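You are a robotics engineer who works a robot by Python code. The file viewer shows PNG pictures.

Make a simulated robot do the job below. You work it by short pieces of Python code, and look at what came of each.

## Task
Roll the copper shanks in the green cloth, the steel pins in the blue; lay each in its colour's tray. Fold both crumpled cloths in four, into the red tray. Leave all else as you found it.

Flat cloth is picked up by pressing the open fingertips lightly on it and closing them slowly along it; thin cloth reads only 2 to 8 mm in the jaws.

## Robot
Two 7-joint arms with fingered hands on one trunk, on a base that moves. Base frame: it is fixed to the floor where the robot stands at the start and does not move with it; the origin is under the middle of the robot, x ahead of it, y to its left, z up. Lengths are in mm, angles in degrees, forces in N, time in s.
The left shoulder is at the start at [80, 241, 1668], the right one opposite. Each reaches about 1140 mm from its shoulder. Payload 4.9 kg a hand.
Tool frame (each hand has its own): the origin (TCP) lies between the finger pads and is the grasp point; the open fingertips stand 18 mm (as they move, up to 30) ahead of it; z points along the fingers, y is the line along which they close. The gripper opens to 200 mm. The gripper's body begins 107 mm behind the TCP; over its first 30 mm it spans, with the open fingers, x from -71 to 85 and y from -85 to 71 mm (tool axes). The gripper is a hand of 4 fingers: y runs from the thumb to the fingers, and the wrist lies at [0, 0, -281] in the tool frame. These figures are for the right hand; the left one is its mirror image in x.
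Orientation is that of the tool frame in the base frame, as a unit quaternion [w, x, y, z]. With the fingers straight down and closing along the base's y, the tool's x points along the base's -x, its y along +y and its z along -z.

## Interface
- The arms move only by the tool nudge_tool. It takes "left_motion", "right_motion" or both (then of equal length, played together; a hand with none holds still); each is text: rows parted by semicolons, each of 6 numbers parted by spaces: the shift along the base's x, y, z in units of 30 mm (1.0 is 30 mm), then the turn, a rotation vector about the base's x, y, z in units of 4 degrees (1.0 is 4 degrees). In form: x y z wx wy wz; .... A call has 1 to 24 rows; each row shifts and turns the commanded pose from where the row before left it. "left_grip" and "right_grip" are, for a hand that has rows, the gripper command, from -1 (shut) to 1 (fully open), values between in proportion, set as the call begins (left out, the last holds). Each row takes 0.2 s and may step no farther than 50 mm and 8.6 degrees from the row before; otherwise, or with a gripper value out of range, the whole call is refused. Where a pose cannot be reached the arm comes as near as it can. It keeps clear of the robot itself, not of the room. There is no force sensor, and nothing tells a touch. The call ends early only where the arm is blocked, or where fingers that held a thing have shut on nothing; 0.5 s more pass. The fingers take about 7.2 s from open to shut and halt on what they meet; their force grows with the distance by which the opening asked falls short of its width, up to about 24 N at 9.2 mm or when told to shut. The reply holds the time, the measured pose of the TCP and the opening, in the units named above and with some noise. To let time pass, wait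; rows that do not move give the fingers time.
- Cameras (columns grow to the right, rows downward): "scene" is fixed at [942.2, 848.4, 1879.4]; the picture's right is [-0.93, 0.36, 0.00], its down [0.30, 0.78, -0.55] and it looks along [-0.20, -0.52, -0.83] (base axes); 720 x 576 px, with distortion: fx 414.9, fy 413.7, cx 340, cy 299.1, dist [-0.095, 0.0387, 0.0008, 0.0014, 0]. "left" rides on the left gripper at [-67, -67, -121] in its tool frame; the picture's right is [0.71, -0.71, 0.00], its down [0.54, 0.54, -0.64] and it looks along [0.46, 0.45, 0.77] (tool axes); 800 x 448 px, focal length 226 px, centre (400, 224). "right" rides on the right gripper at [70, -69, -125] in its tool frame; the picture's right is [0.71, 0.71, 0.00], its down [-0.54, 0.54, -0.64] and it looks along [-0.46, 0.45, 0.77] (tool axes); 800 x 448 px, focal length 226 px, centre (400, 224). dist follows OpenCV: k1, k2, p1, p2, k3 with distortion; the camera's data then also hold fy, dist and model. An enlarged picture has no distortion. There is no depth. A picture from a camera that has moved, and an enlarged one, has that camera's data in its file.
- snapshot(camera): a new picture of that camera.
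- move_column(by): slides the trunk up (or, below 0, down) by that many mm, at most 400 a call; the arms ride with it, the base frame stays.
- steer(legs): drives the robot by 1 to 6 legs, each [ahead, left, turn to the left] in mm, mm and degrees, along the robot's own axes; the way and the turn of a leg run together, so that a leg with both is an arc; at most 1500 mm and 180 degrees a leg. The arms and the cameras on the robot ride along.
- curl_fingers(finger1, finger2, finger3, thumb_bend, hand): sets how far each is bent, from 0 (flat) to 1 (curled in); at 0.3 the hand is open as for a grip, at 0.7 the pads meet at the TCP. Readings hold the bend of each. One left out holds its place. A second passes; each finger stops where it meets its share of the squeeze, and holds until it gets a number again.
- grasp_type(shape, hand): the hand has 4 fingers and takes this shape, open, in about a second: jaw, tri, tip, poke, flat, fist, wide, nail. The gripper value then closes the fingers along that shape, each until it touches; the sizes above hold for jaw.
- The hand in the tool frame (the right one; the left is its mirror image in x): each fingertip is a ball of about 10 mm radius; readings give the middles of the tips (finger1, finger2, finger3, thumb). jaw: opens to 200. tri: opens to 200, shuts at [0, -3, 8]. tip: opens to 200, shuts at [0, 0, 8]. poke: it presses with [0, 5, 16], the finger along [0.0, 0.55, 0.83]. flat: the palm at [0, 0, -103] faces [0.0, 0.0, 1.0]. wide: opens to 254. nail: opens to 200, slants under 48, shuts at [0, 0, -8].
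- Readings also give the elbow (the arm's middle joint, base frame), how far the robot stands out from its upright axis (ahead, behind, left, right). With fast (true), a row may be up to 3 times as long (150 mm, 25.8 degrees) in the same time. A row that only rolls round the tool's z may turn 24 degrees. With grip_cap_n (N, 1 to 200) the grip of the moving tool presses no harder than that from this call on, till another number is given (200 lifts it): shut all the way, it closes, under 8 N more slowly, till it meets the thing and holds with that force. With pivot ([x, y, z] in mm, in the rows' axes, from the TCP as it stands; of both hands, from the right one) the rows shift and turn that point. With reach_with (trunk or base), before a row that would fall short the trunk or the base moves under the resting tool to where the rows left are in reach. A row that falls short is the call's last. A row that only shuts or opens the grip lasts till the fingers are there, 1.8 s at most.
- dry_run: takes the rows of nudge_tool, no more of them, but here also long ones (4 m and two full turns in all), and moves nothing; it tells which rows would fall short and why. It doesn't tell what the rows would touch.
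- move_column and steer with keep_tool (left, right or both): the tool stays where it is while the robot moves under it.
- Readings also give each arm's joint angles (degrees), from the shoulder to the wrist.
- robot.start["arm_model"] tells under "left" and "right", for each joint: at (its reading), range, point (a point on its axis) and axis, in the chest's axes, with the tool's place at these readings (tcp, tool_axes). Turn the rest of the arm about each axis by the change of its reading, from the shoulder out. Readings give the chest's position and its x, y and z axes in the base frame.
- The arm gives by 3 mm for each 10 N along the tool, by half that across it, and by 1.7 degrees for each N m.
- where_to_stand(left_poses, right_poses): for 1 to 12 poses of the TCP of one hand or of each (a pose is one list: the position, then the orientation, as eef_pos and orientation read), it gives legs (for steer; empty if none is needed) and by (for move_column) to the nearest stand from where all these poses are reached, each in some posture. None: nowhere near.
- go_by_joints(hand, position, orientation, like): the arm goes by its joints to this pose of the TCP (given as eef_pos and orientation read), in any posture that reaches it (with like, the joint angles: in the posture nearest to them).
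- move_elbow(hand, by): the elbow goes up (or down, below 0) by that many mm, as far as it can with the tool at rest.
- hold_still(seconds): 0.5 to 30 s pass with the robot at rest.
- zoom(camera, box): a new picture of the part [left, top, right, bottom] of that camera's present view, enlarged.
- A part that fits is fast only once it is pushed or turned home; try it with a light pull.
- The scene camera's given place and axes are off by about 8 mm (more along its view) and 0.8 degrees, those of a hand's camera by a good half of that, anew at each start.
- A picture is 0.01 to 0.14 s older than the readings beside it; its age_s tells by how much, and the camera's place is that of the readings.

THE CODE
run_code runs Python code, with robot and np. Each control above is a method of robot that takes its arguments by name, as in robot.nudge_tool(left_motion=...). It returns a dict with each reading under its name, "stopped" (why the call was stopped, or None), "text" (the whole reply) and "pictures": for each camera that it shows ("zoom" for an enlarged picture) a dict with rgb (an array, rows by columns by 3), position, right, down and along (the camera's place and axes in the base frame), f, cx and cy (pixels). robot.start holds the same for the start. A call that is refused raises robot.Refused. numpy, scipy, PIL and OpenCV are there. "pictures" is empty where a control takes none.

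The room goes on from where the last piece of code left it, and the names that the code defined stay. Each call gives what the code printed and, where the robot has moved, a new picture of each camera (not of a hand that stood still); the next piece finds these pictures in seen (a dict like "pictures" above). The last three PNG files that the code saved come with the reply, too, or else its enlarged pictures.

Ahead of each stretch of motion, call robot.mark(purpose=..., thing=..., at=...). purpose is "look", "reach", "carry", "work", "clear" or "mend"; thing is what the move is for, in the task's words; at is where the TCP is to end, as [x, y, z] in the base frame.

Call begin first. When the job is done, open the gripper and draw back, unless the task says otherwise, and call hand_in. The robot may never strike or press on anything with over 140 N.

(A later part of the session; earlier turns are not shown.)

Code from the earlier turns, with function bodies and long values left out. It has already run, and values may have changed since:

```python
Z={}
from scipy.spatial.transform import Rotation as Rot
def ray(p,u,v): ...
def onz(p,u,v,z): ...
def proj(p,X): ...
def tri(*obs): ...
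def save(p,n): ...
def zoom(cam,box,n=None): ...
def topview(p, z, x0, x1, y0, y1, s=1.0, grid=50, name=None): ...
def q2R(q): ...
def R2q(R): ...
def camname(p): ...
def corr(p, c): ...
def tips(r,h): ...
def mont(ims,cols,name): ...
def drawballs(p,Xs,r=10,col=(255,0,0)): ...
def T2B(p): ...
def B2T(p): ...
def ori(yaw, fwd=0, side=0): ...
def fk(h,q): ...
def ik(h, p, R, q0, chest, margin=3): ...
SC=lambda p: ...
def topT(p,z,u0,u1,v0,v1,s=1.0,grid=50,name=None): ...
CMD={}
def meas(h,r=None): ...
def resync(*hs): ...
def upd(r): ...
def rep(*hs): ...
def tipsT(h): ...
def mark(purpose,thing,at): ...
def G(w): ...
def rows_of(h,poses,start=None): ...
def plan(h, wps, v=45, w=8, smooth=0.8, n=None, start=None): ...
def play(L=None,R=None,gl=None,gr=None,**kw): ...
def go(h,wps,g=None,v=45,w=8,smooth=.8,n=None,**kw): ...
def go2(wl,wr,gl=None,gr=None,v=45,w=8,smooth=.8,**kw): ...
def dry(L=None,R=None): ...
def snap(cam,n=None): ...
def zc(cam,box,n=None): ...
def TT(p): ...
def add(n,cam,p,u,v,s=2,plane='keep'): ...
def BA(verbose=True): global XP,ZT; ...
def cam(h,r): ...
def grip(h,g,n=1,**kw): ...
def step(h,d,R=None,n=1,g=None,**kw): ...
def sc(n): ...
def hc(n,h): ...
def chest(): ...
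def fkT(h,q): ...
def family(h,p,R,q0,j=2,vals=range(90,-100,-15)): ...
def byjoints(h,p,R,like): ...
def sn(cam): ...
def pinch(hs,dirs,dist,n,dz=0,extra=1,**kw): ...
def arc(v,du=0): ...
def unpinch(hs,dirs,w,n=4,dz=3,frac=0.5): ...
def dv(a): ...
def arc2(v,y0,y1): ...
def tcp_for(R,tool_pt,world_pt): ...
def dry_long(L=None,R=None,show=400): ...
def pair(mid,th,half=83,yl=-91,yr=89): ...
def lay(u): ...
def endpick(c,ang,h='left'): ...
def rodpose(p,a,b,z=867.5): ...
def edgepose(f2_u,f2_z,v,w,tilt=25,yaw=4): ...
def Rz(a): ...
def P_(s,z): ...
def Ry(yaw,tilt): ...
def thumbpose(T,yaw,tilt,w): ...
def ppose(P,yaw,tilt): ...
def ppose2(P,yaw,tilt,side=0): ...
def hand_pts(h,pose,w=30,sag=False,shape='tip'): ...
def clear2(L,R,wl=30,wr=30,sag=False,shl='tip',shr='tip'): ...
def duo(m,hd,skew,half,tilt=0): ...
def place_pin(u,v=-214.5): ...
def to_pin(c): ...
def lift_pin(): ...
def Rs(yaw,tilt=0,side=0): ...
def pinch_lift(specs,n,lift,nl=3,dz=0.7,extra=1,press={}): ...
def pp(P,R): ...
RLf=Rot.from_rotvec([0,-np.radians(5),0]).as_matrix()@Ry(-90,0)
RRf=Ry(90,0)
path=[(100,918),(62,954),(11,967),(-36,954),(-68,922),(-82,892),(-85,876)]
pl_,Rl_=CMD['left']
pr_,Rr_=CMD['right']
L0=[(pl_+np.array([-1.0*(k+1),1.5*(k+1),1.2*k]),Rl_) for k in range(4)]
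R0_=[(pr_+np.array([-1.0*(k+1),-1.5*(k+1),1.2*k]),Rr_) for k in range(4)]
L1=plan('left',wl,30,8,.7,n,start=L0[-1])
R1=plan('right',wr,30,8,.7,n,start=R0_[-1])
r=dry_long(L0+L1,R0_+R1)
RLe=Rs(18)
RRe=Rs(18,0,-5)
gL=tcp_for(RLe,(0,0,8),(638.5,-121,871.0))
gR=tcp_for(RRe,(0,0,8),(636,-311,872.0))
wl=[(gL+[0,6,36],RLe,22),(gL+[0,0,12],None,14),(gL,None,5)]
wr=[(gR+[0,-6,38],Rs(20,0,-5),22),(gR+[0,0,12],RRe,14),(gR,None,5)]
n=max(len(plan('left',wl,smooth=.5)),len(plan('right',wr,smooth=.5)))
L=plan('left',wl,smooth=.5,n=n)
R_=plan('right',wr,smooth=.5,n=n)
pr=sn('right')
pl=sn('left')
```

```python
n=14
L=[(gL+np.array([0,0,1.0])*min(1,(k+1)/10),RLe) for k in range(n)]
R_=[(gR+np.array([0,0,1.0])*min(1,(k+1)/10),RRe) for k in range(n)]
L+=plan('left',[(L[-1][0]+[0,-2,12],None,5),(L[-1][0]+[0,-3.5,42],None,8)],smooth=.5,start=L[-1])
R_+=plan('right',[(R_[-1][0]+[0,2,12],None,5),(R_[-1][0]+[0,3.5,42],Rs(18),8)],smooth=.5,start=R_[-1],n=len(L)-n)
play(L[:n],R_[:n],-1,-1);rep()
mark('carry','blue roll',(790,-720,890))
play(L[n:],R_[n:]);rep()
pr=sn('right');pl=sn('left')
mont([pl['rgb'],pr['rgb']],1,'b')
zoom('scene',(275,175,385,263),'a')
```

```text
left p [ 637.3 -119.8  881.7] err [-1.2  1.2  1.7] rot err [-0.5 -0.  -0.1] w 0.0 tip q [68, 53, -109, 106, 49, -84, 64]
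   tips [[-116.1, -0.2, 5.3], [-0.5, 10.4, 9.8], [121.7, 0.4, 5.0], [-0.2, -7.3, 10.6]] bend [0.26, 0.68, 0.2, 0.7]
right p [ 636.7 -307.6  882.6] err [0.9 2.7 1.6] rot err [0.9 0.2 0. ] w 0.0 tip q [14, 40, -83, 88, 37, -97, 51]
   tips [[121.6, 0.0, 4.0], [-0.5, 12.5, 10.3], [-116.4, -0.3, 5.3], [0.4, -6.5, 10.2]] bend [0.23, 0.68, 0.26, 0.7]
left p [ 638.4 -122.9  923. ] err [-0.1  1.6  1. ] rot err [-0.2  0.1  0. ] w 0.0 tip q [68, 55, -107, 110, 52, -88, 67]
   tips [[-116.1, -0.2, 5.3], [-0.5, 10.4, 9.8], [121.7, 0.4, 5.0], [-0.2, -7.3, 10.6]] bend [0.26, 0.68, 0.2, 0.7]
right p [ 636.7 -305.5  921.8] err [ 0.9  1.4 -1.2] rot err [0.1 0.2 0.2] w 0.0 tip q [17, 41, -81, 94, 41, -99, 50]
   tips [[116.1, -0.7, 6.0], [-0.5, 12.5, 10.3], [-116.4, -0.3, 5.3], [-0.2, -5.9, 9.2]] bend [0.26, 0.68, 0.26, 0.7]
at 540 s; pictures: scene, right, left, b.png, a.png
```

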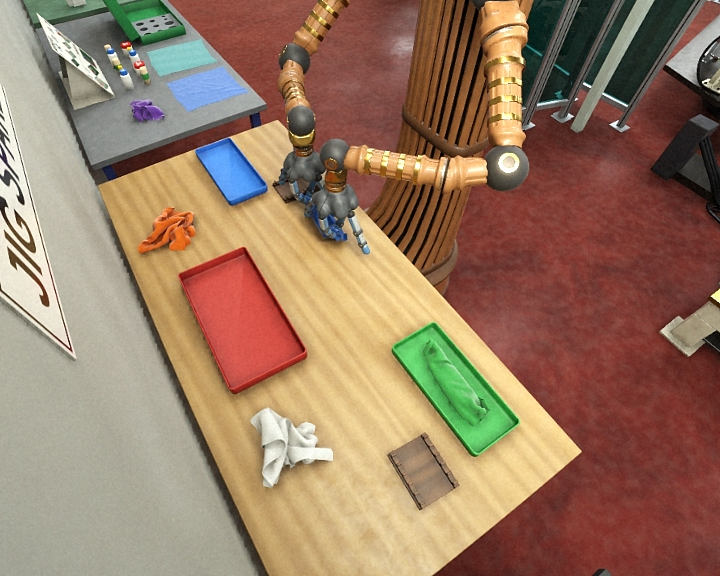

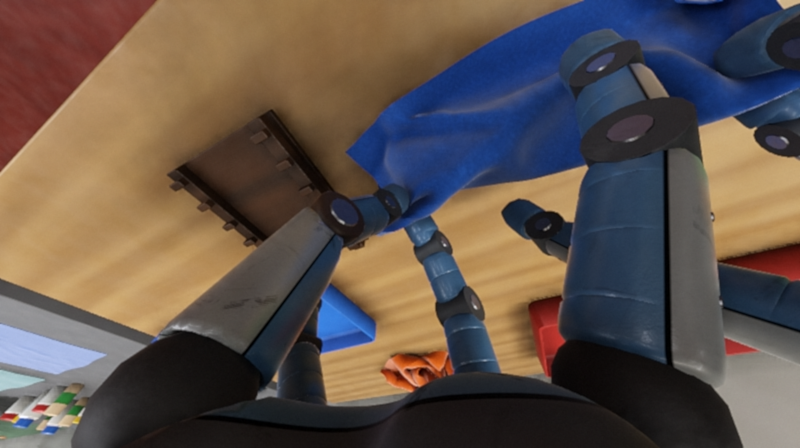

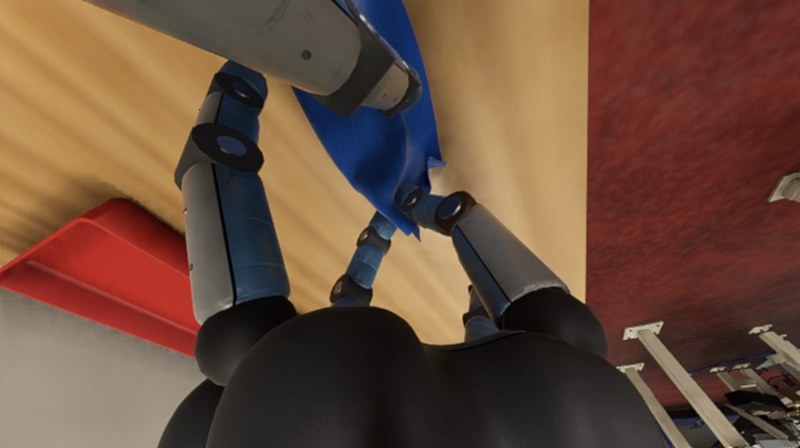

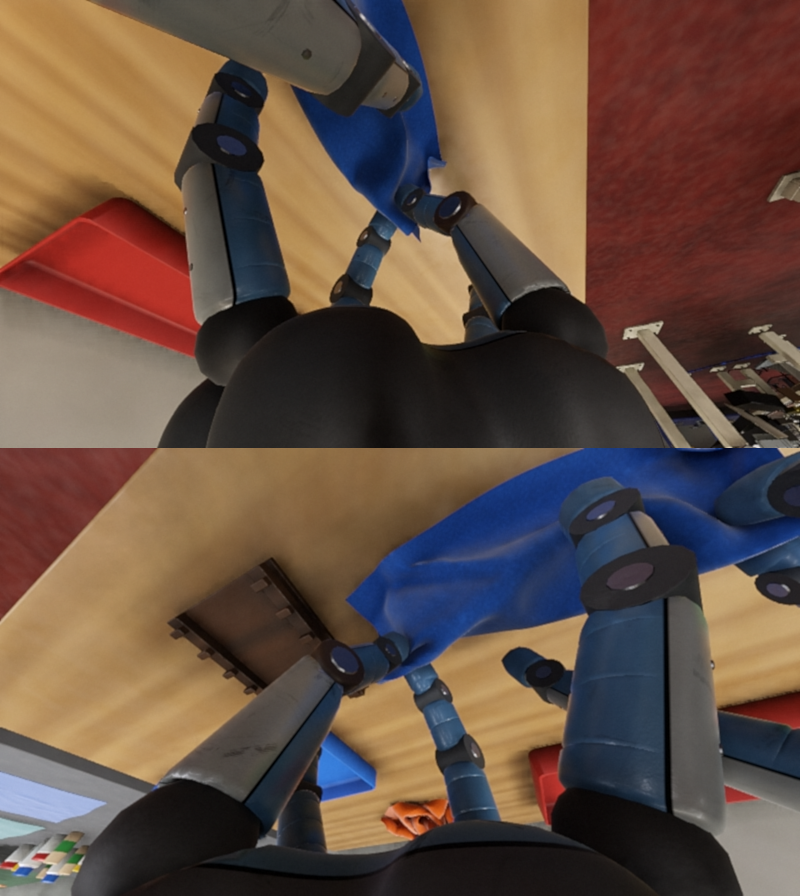

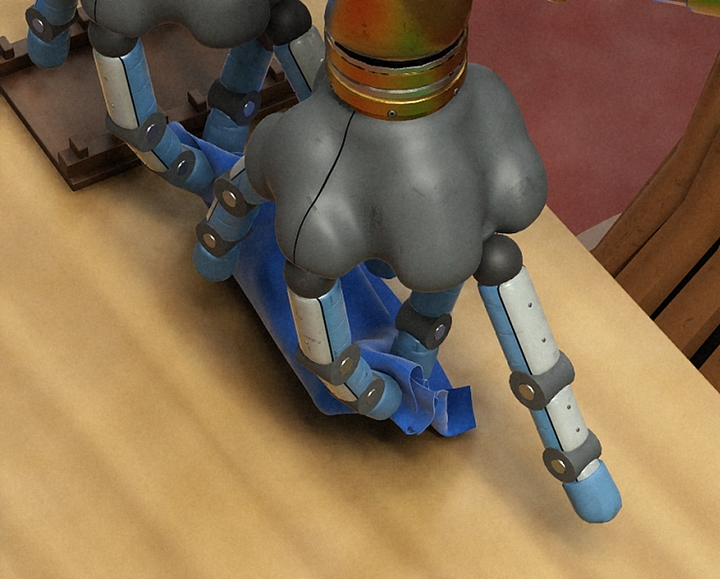

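```python
pL,RL=CMD['left'];pR,RR=CMD['right']
half=np.linalg.norm((pL-pR)[:2])/2;mid=(pL+pR)/2;hd0=np.degrees(np.arctan2(*(pL-pR)[[1,0]]));print(half,mid,hd0)
def duo(m,hd,skew,half,tilt=0,dz=0.0):
    a=np.array([np.cos(np.radians(hd)),np.sin(np.radians(hd)),0]);m=np.array(m,float)
    Rt=Rot.from_rotvec(-a*np.radians(tilt)).as_matrix()
    R=Rt@Ry(hd-90+skew,0)
    return (m+a*half+[0,0,dz],R),(m-a*half-[0,0,dz],R)
def duoplan(W,vs,smooth=.8,w=8,start=None):
    wl=[(a[0],a[1],v) for (a,b),v in zip(W,vs)];wr=[(b[0],b[1],v) for (a,b),v in zip(W,vs)]
    sl,sr=start or (None,None)
    n=max(len(plan('left',wl,w=w,smooth=smooth,start=sl)),len(plan('right',wr,w=w,smooth=smooth,start=sr)))
    return plan('left',wl,w=w,smooth=smooth,n=n,start=sl),plan('right',wr,w=w,smooth=smooth,n=n,start=sr)
W=[duo(mid+[8,-6,42],hd0,18,half,dz=-.5),duo((700,-300,988),90,18,half,dz=-.5),duo((810,-570,988),90,19,half,5,-.5),duo((826,-627,970),90,20,half,6,-.5)]
L,R_=duoplan(W,(14,26,27,16),1.1)
sp=[np.linalg.norm(a[0]-b[0]) for a,b in zip(L,R_)];print(len(L),np.round(sp,1),clear2(L,R_,0,0,True))
W2=[duo((828,-627,935),90,20,half,6,-.5),duo((815,-627,910),90,20,half,6,-.5),duo((765,-627,894),90,20,half,20,-.5)]
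L2,R2=duoplan(W2,(20,20,20),.5,start=(L[-1],R_[-1]))
r=dry_long(L[1::2]+L2,R_[1::2]+R2)
```

```text
91.17854932436329 [ 637.14226958 -215.66843985  922.48477879] 89.14678289219731
24 [182.4 182.4 182.4 182.3 182.2 182.  181.8 181.6 181.5 181.5 181.5 181.6
 181.7 181.7 181.8 181.9 181.9 182.  182.1 182.2 182.3 182.3 182.3 182.4] [15, 15, 16, 16, 16, 16, 16, 15, 15, 15, 15, 15, 15, 15, 15, 15, 15, 15, 15, 14, 14, 14, 14, 14]
every row is in reach
left fingertips at the last pose, as now bent (base frame): [[917.0, -469.0, 902.0], [868.0, -364.0, 888.0], [796.0, -266.0, 875.0], [853.0, -374.0, 882.0]]
right fingertips at the last pose, as now bent (base frame): [[837.0, -449.0, 874.0], [908.0, -542.0, 888.0], [954.0, -648.0, 901.0], [892.0, -551.0, 883.0]]
at 544 s; pictures: scene
```

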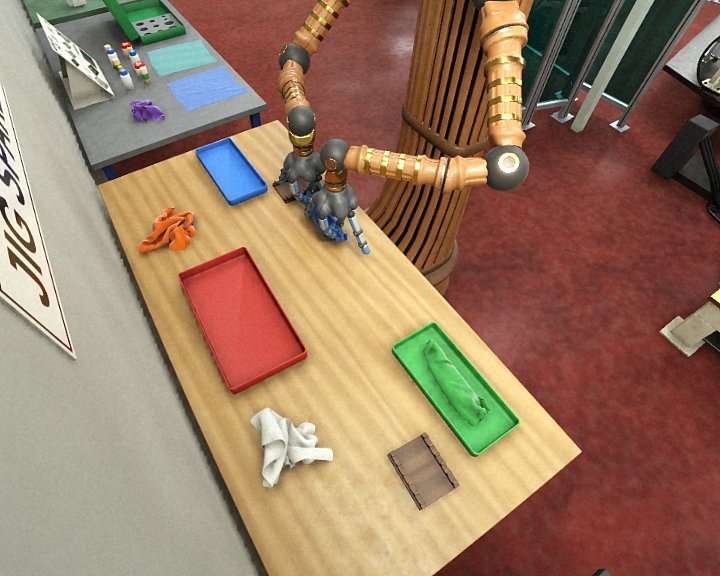

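```python
play(L,R_);rep()
pr=sn('right');pl=sn('left')
mont([pl['rgb'],pr['rgb']],1,'b')
zoom('scene',(180,110,290,215),'a')
```

```text
left p [ 826.2 -536.8  969.7] err [ 0.2 -1.   0.2] rot err [0.3 0.3 0.1] w 0.0 tip q [0, 62, -80, 62, 55, -83, 82]
   tips [[-116.1, -0.2, 5.3], [-0.5, 10.4, 9.8], [121.7, 0.4, 5.0], [-0.2, -7.3, 10.6]] bend [0.26, 0.69, 0.2, 0.7]
right p [ 827.3 -718.   969.5] err [ 1.3  0.2 -1. ] rot err [0.2 0.1 0.1] w 0.0 tip q [51, 51, -79, 86, 47, -91, 8]
   tips [[116.1, -0.7, 6.0], [-0.5, 12.5, 10.3], [-116.4, -0.3, 5.3], [-0.2, -5.9, 9.2]] bend [0.26, 0.68, 0.26, 0.7]
at 553 s; pictures: scene, right, left, b.png, a.png
```

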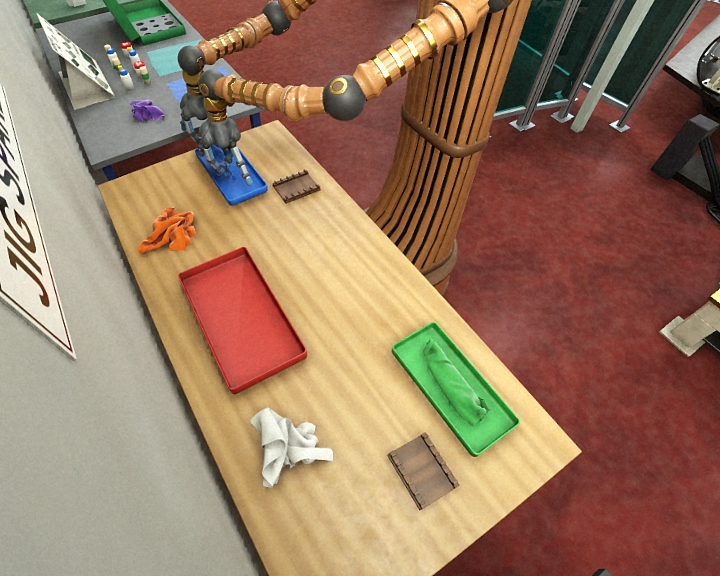

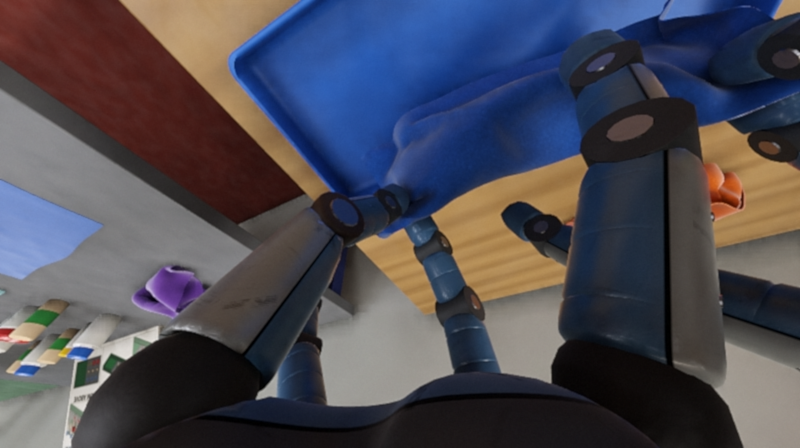

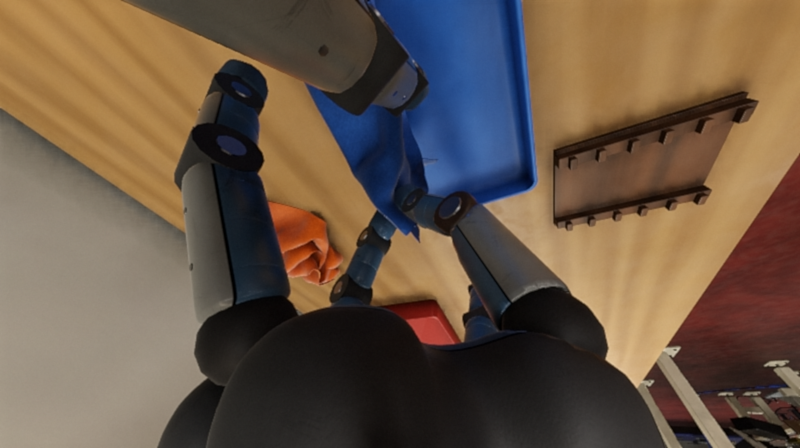

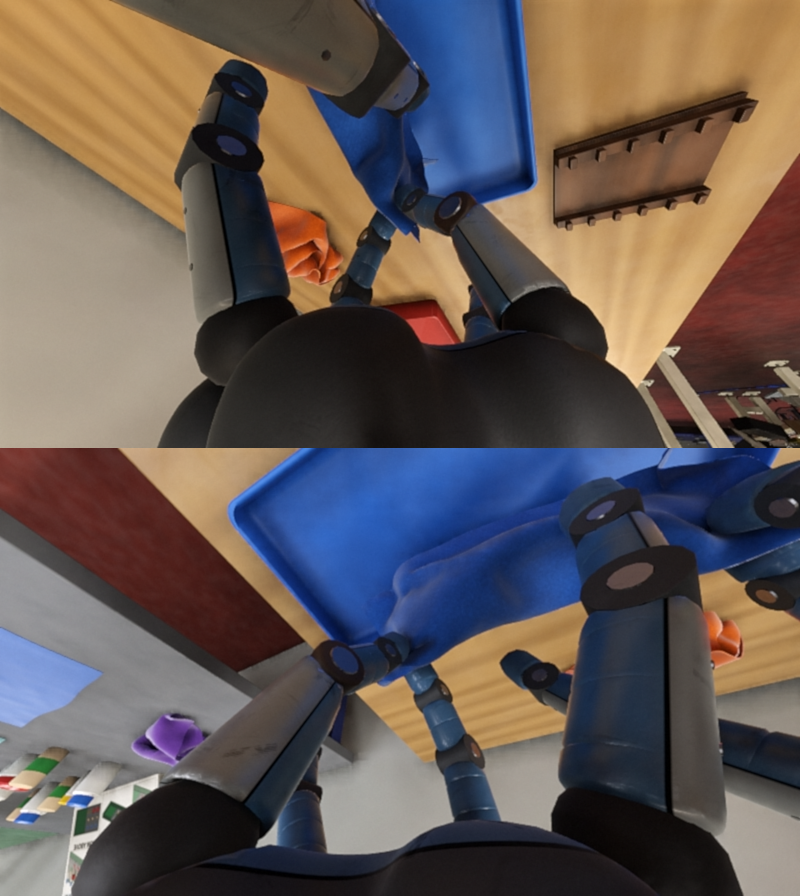

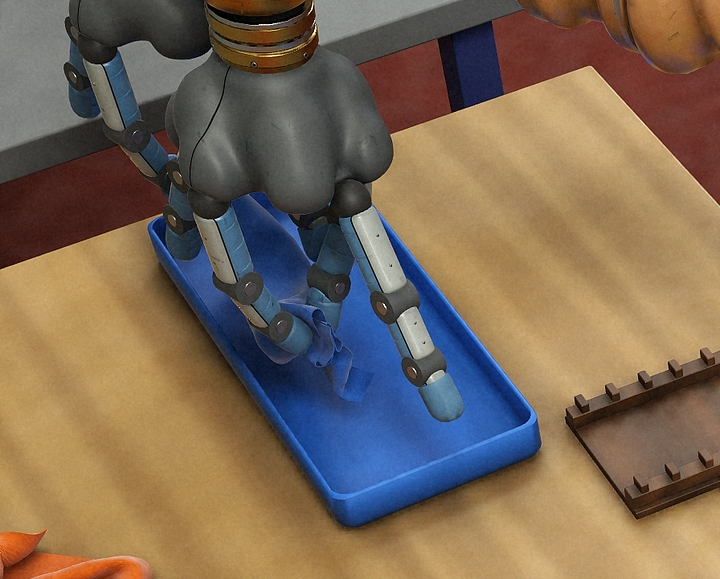

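```python
W2=[duo((832,-627,940),90,20,half,4,-.5),duo((815,-627,921),90,20,half,6,-.5),duo((795,-627,907),90,20,half,10,-.5),duo((768,-627,895),90,20,half+1,20,-.5)]
L,R_=duoplan(W2,(11,8,7,7),.6)
mark('carry','blue roll',R_[-1][0]);print(len(L))
play(L,R_);rep()
pr=sn('right');pl=sn('left')
mont([pl['rgb'],pr['rgb']],1,'b')
zoom('scene',(185,120,295,215),'a')
```

```text
15
left p [ 768.2 -535.2  895.9] err [ 0.2 -0.4  1.4] rot err [-0.  -0.1  0.1] w 0.0 tip q [7, 54, -92, 78, 35, -77, 98]
   tips [[-116.1, -0.2, 5.3], [-0.5, 10.4, 9.8], [121.7, 0.4, 5.0], [-0.2, -7.3, 10.6]] bend [0.26, 0.68, 0.2, 0.7]
right p [ 768.9 -719.2  895.1] err [ 0.9 -0.  -0.4] rot err [ 0.2 -0.1 -0. ] w 0.0 tip q [71, 39, -94, 100, 30, -77, 9]
   tips [[116.1, -0.7, 6.0], [-0.5, 12.5, 10.3], [-116.4, -0.3, 5.3], [-0.2, -5.9, 9.2]] bend [0.26, 0.68, 0.26, 0.7]
at 557 s; pictures: scene, right, left, b.png, a.png
```

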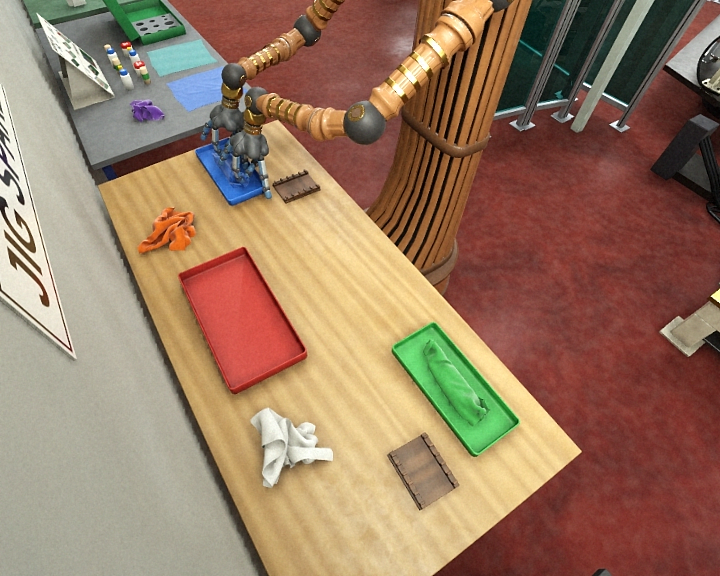

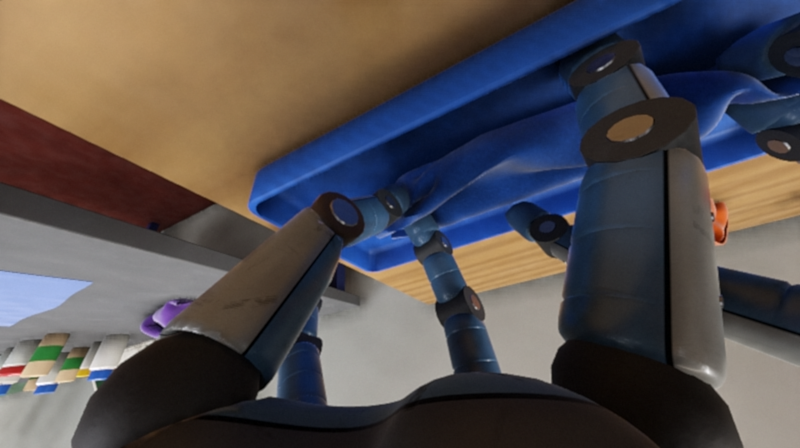

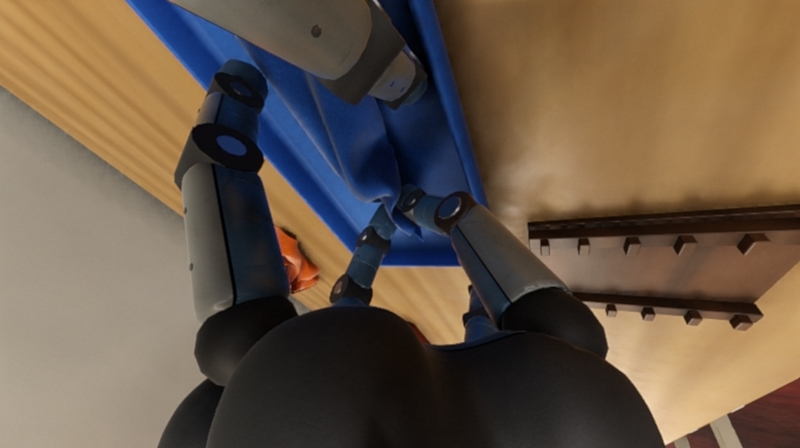

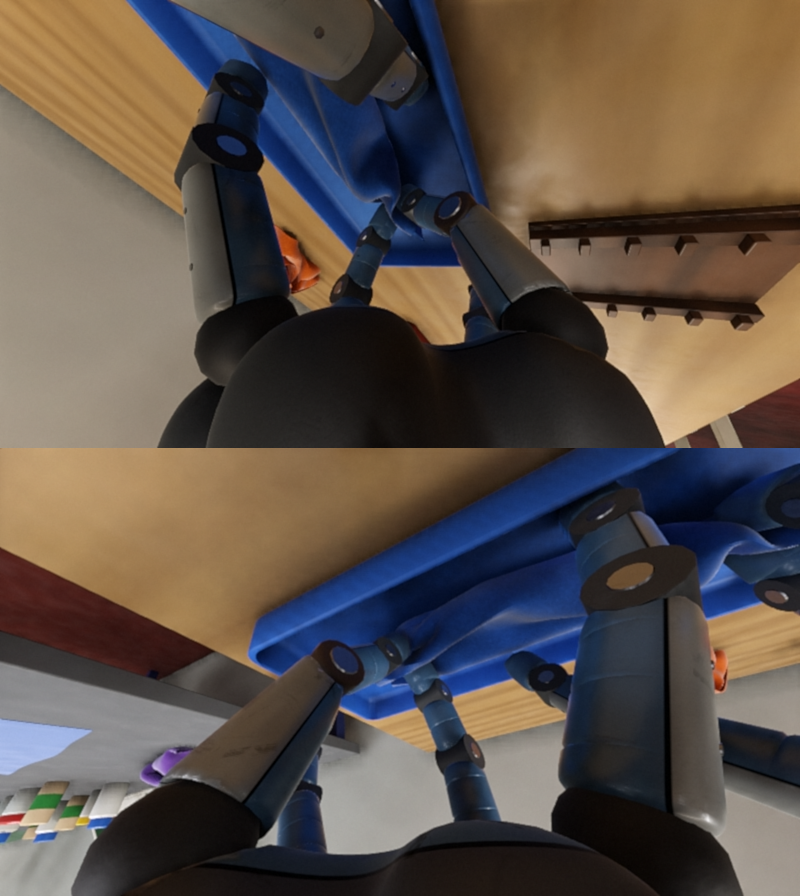

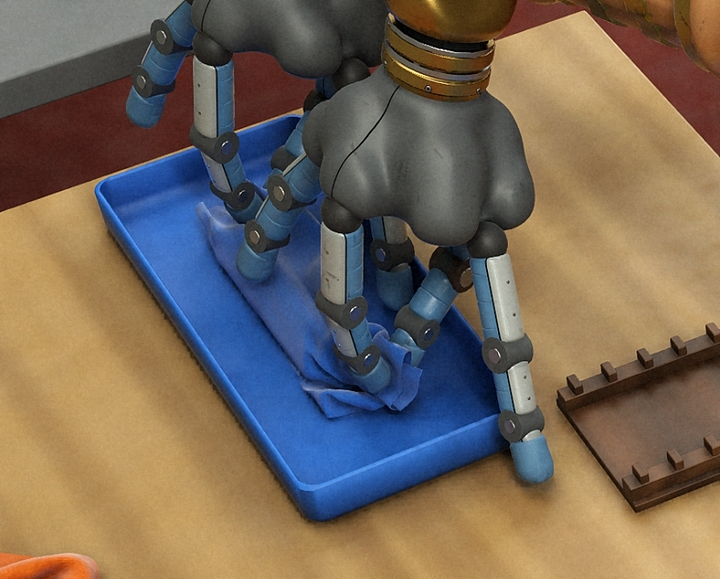

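```python
W=[duo((771,-627,900),90,20,half+1,14,-.5),duo((775,-627,910),90,20,half+3,6,-.5),duo((777,-627,932),90,20,half+10,0),duo((785,-610,990),90,18,half+28,0)]
L,R_=duoplan(W,(3,5,14,28),.4,w=5)
print(len(L),clear2(L,R_,40,40))
mark('clear','blue roll',R_[-1][0])
play(L,R_,G(40),G(40));rep()
pr=sn('right');pl=sn('left')
mont([pl['rgb'],pr['rgb']],1,'b')
zoom('scene',(185,120,295,215),'a')
zoom('scene',(125,195,215,267),'o')
```

```text
10 [9, 9, 10, 11, 13, 19, 27, 40, 45, 47]
left p [ 784.5 -488.2  990.4] err [-0.5  2.7  0.4] rot err [0.2 0.  0.3] w 40.7 tip q [8, 61, -81, 74, 59, -90, 81]
   tips [[-146.2, -0.2, -13.3], [0.3, 30.7, 7.9], [145.5, 0.1, -13.1], [0.3, -29.8, 8.1]] bend [0.0, 0.62, 0.0, 0.62]
right p [ 785.4 -727.2  988.4] err [ 0.4  2.  -1.6] rot err [ 0.2 -0.1  0. ] w 39.3 tip q [54, 52, -79, 90, 51, -98, 11]
   tips [[146.4, 0.1, -14.0], [0.0, 29.5, 8.0], [-145.4, -0.3, -13.6], [-0.6, -29.9, 9.0]] bend [0.0, 0.62, 0.0, 0.62]
at 560 s; pictures: scene, right, left, b.png, a.png, o.png
```

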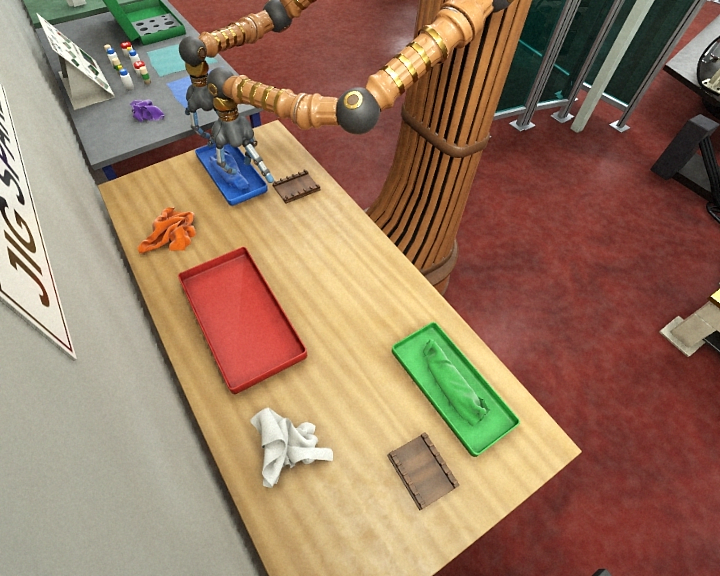

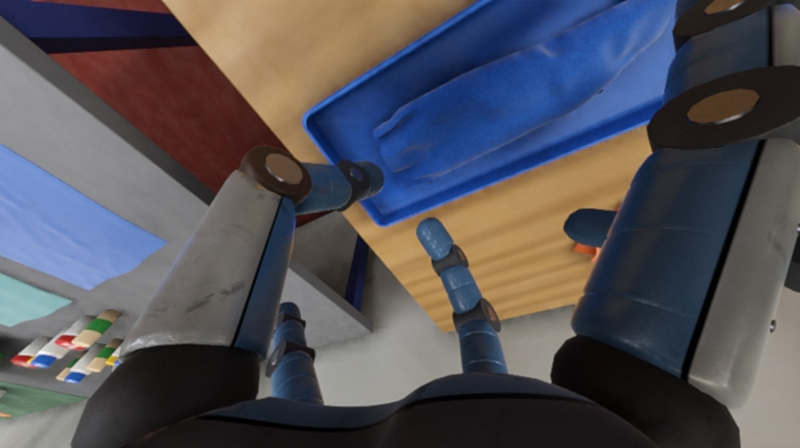

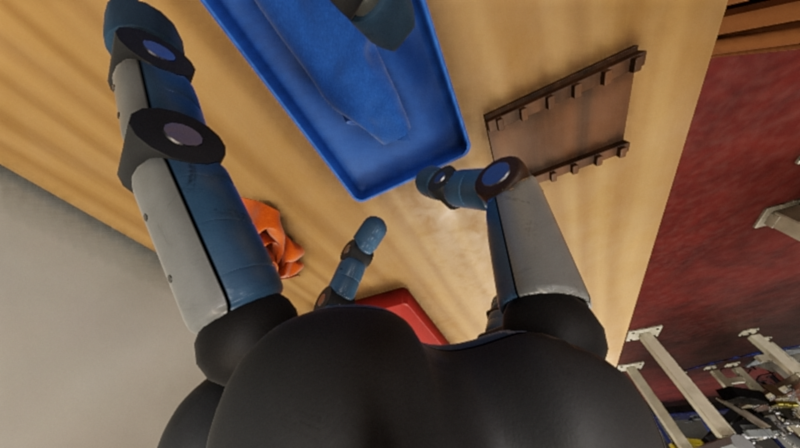

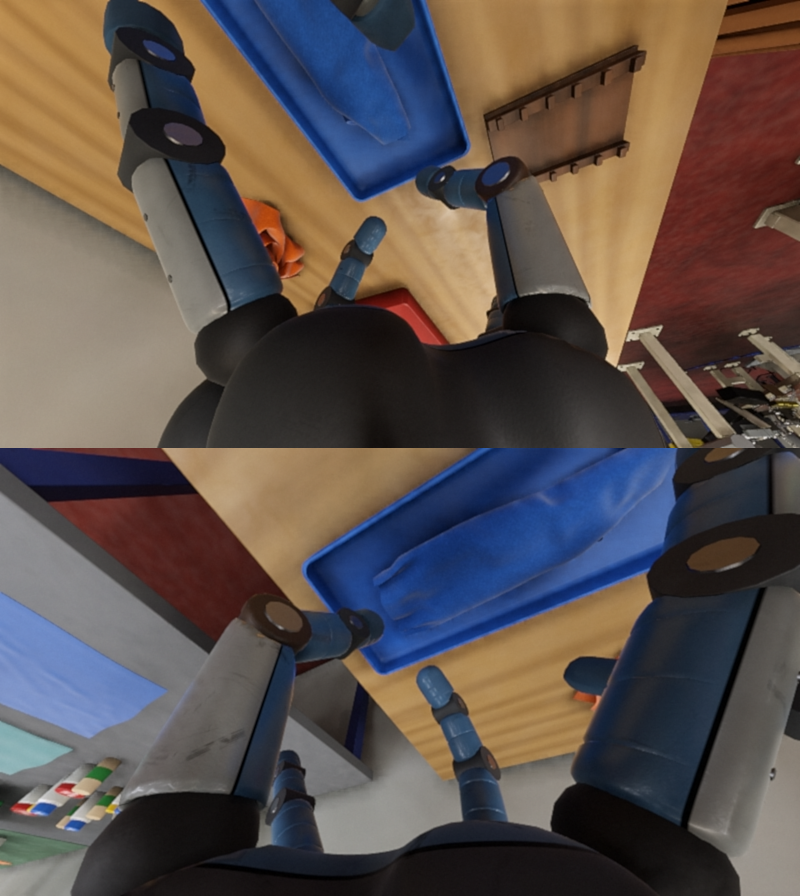

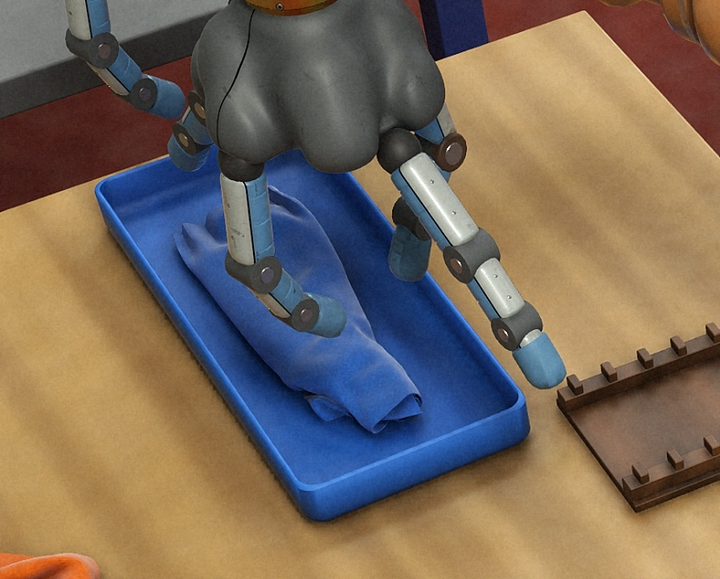

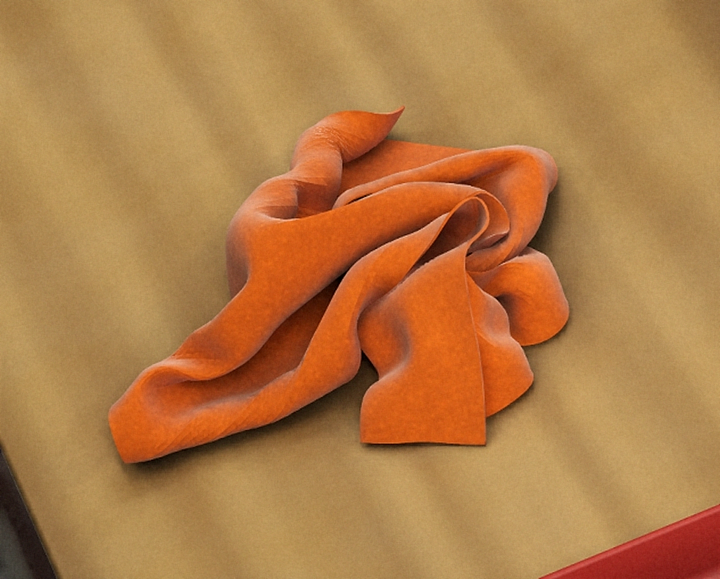

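```python
print({k:(v['rgb'].shape,np.round(B2T(v['position'])).tolist()) for k,v in Z.items()})
zoom('left',(200,170,340,300),'l')
ims=[Z[k]['rgb'] for k in('d','e','w1','l2')]
mont(ims,2,'b')
topview(sc('o'),875,950,1200,-650,-350,2.4,25,'c')
```

```text
{'a': ((579, 720, 3), [1093.0, 643.0, 1879.0]), 'b': ((448, 800, 3), [473.0, -418.0, 1018.0]), 'c': ((579, 720, 3), [1093.0, 643.0, 1879.0]), 'd': ((579, 720, 3), [1093.0, 643.0, 1879.0]), 'e': ((579, 720, 3), [1093.0, 643.0, 1879.0]), 'f': ((579, 720, 3), [1093.0, 643.0, 1879.0]), 'l1': ((448, 800, 3), [738.0, 188.0, 1230.0]), 'r1': ((448, 800, 3), [398.0, -785.0, 1184.0]), 'l2': ((448, 800, 3), [738.0, 188.0, 1230.0]), 'hl': ((579, 720, 3), [1093.0, 643.0, 1879.0]), 'hr': ((579, 720, 3), [1093.0, 643.0, 1879.0]), 'l3': ((448, 800, 3), [738.0, 188.0, 1230.0]), 's3': ((579, 720, 3), [1093.0, 643.0, 1879.0]), 's4': ((579, 720, 3), [1093.0, 643.0, 1879.0]), 's5': ((579, 720, 3), [1093.0, 643.0, 1879.0]), 'r2': ((448, 800, 3), [398.0, -785.0, 1184.0]), 'l4': ((448, 800, 3), [738.0, 188.0, 1230.0]), 'left_t0': ((448, 800, 3), [738.0, 188.0, 1230.0]), 'left_t1': ((448, 800, 3), [738.0, 188.0, 1230.0]), 'left_t2': ((448, 800, 3), [738.0, 188.0, 1230.0]), 'left_t3': ((448, 800, 3), [738.0, 188.0, 1230.0]), 'right_t0': ((448, 800, 3), [398.0, -785.0, 1184.0]), 'right_t1': ((448, 800, 3), [398.0, -785.0, 1184.0]), 'right_t2': ((448, 800, 3), [398.0, -785.0, 1184.0]), 'right_t3': ((448, 800, 3), [398.0, -785.0, 1184.0]), 'l5': ((448, 800, 3), [764.0, 356.0, 1230.0]), 'r3': ((448, 800, 3), [630.0, -667.0, 1185.0]), 'l6': ((448, 800, 3), [764.0, 356.0, 1230.0]), 'l7': ((448, 800, 3), [823.0, 527.0, 1061.0]), 'l8': ((448, 800, 3), [516.0, 129.0, 1015.0]), 's6': ((579, 720, 3), [1093.0, 643.0, 1879.0]), 'w1': ((448, 800, 3), [721.0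, 397.0, 1096.0]), 'r8': ((448, 800, 3), [699.0, -26.0, 1285.0]), 's7': ((579, 720, 3), [1093.0, 643.0, 1879.0]), 'r9': ((448, 800, 3), [471.0, 5.0, 1004.0]), 'l9': ((448, 800, 3), [571.0, 331.0, 1070.0]), 's8': ((579, 720, 3), [1093.0, 643.0, 1879.0]), 's9': ((579, 720, 3), [1093.0, 643.0, 1879.0]), 's10': ((579, 720, 3), [1093.0, 643.0, 1879.0]), 'l10': ((448, 800, 3), [571.0, 331.0, 1070.0]), 'l': ((448, 800, 3), [699.0, -62.0, 1027.0]), 't': ((579, 720, 3), [1093.0, 643.0, 1879.0]), 'r': ((448, 800, 3), [710.0, -378.0, 1038.0]), 'o': ((579, 720, 3), [1093.0, 643.0, 1879.0])}
at 560 s; pictures: l.png, b.png, c.png
```

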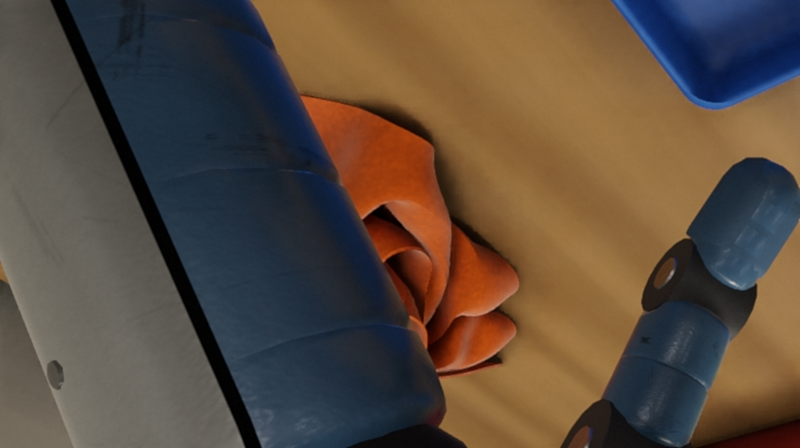

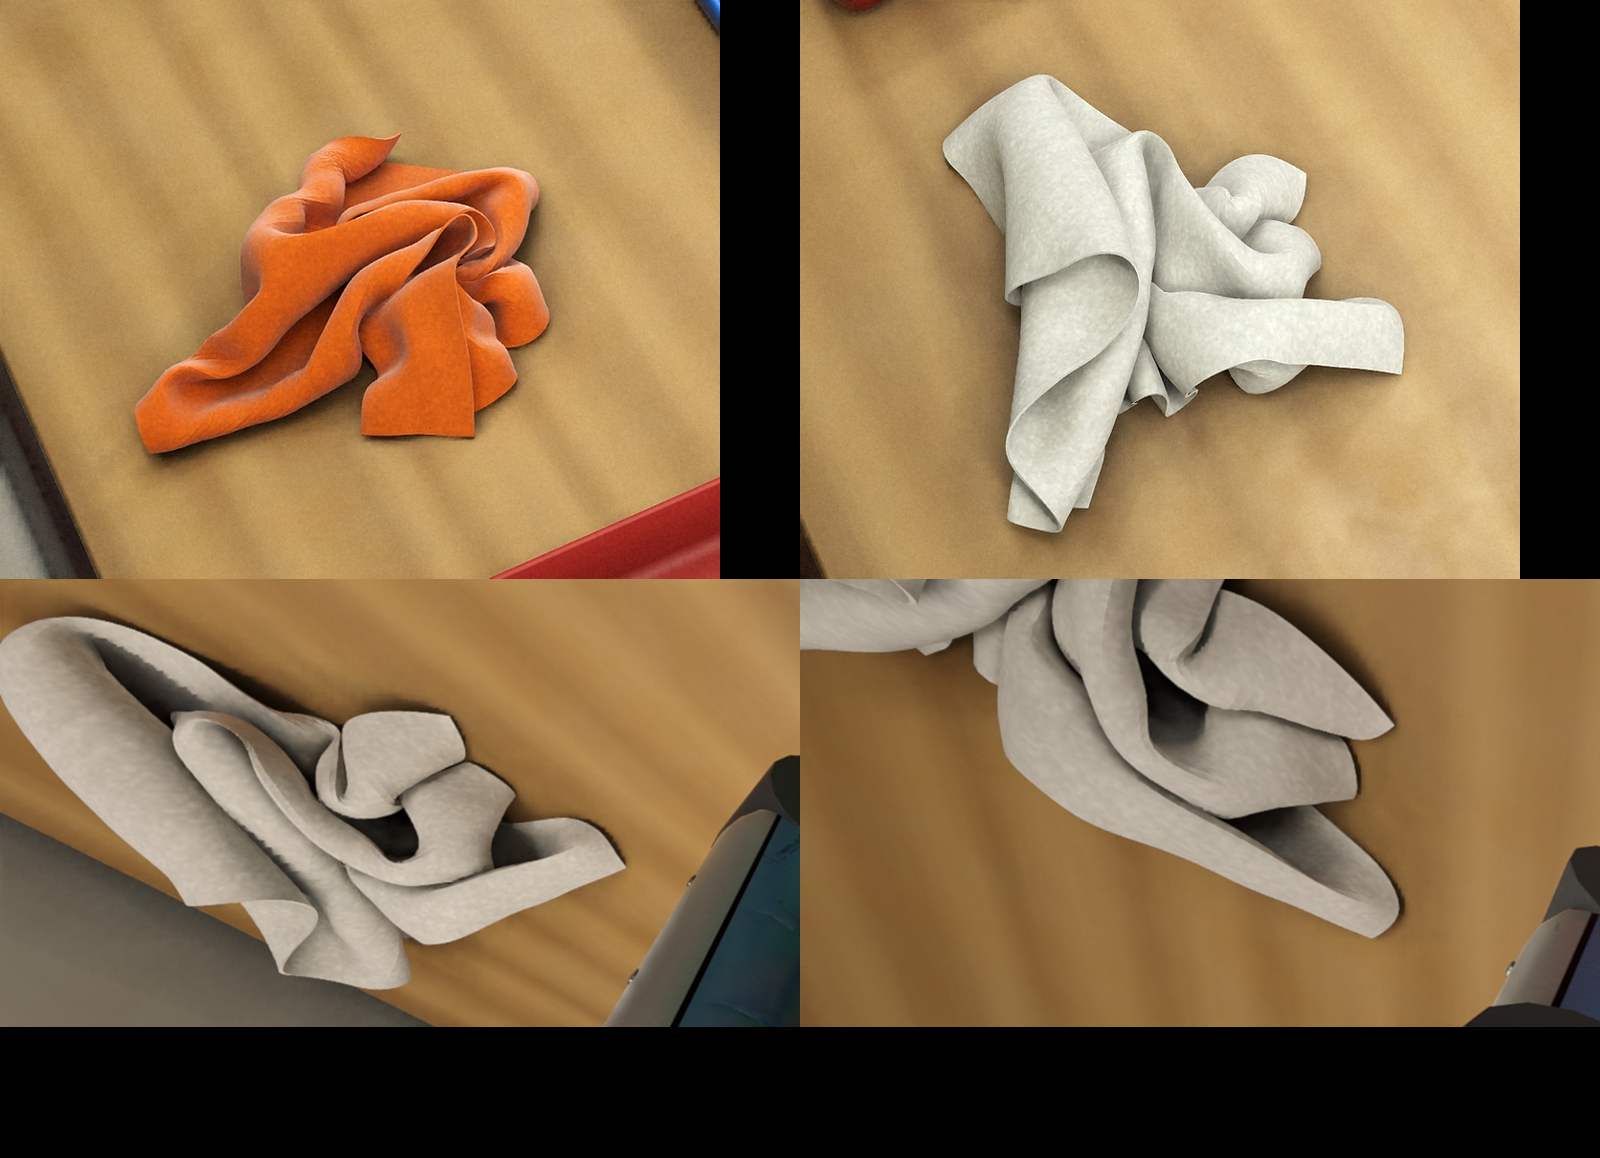

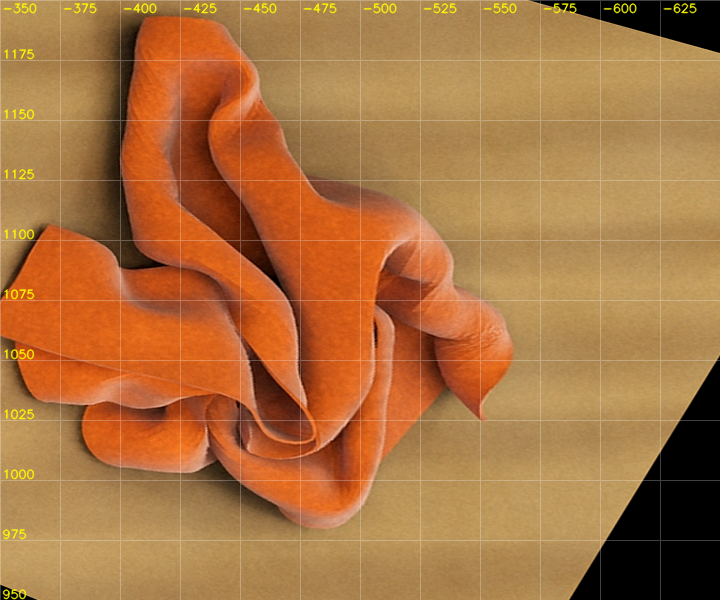

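```python
wl=[((740,-330,1040),Rs(10,5),40),((690,-170,1060),Rs(5,5),40)]
wr=[((860,-680,1005),Rs(20,12),25),((965,-570,985),Rs(22,27),25)]
n=max(len(plan('left',wl)),len(plan('right',wr)));L=plan('left',wl,n=n-2);R_=plan('right',wr,n=n);L+=[L[-1]]*2
print(n,clear2(L,R_,40,40));r=dry_long(L,R_)
if 'every row' in r['text']:
    mark('reach','orange crumpled cloth',(1015,-550,895))
    play(L,R_);rep()
    save(sn('right'),'b')
    zoom('right',(300,130,520,300),'r')
```

```text
12 [41, 23, 5, 25, 61, 98, 135, 172, 202, 220, 223, 225]
every row is in reach
left fingertips at the last pose, as now bent (base frame): [[750.0, -167.0, 1073.0], [739.0, -18.0, 1055.0], [666.0, 113.0, 1073.0], [681.0, -35.0, 1049.0]]
right fingertips at the last pose, as now bent (base frame): [[974.0, -246.0, 997.0], [1085.0, -347.0, 990.0], [1136.0, -488.0, 995.0], [1041.0, -376.0, 962.0]]
left p [ 689.8 -168.2 1060.2] err [-0.2  1.8  0.2] rot err [0.1 0.1 0.2] w 40.7 tip q [57, 63, -94, 116, 59, -96, 63]
   tips [[-146.2, -0.2, -13.3], [0.3, 30.7, 7.9], [145.5, 0.1, -13.1], [0.3, -29.8, 8.1]] bend [0.0, 0.62, 0.0, 0.62]
right p [ 965.6 -569.1  983.9] err [ 0.6  0.9 -1.1] rot err [ 0.2  0.2 -0.1] w 39.3 tip q [35, 51, -72, 75, 43, -67, 10]
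   tips [[146.4, 0.1, -14.0], [0.0, 29.5, 8.0], [-145.4, -0.3, -13.6], [-0.6, -29.9, 9.0]] bend [0.0, 0.62, 0.0, 0.62]
at 564 s; pictures: scene, right, left, b.png, r.png
```

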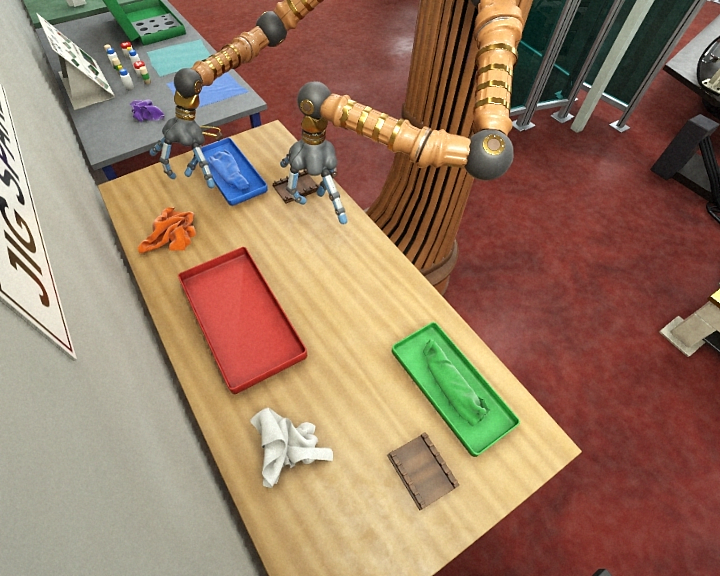

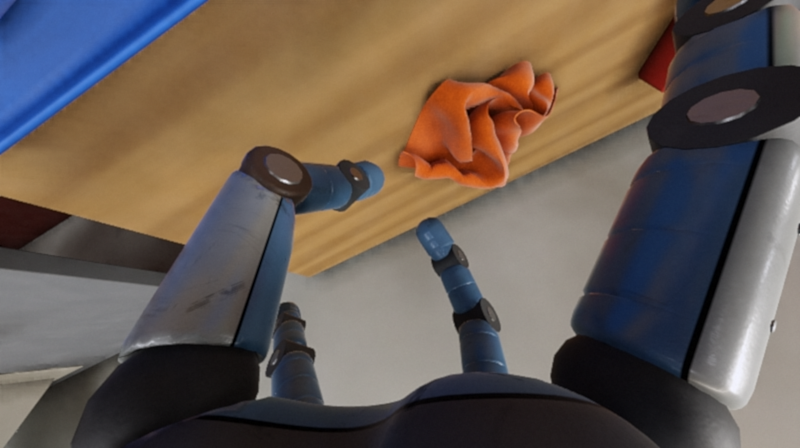

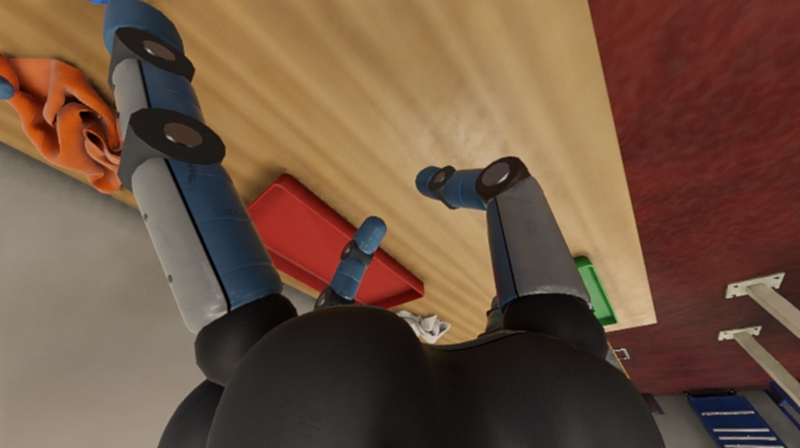

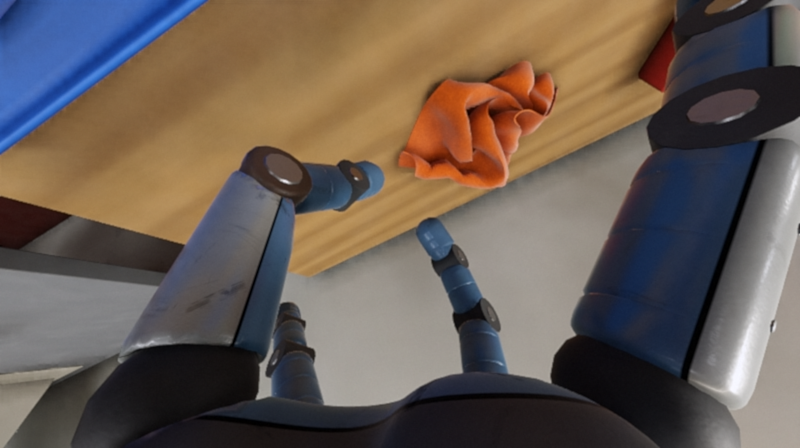

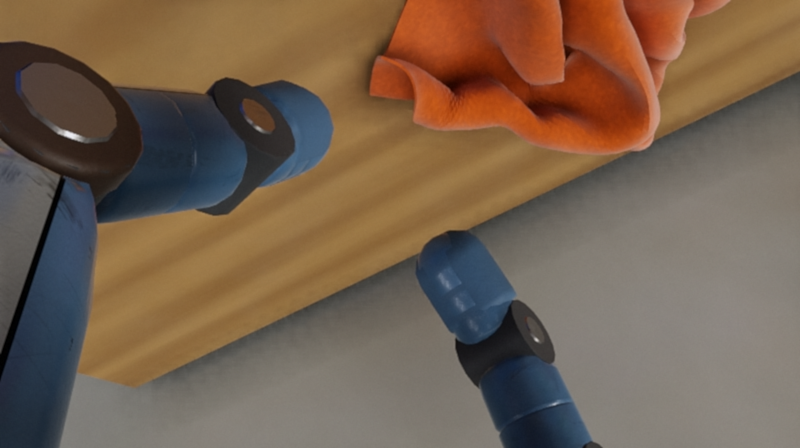

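```python
zoom('right',(385,50,565,200),'r')
zoom('right',(385,135,455,190),'r2')
zoom('scene',(155,200,190,228),'o2')
```

```text
at 564 s; pictures: r.png, r2.png, o2.png
```

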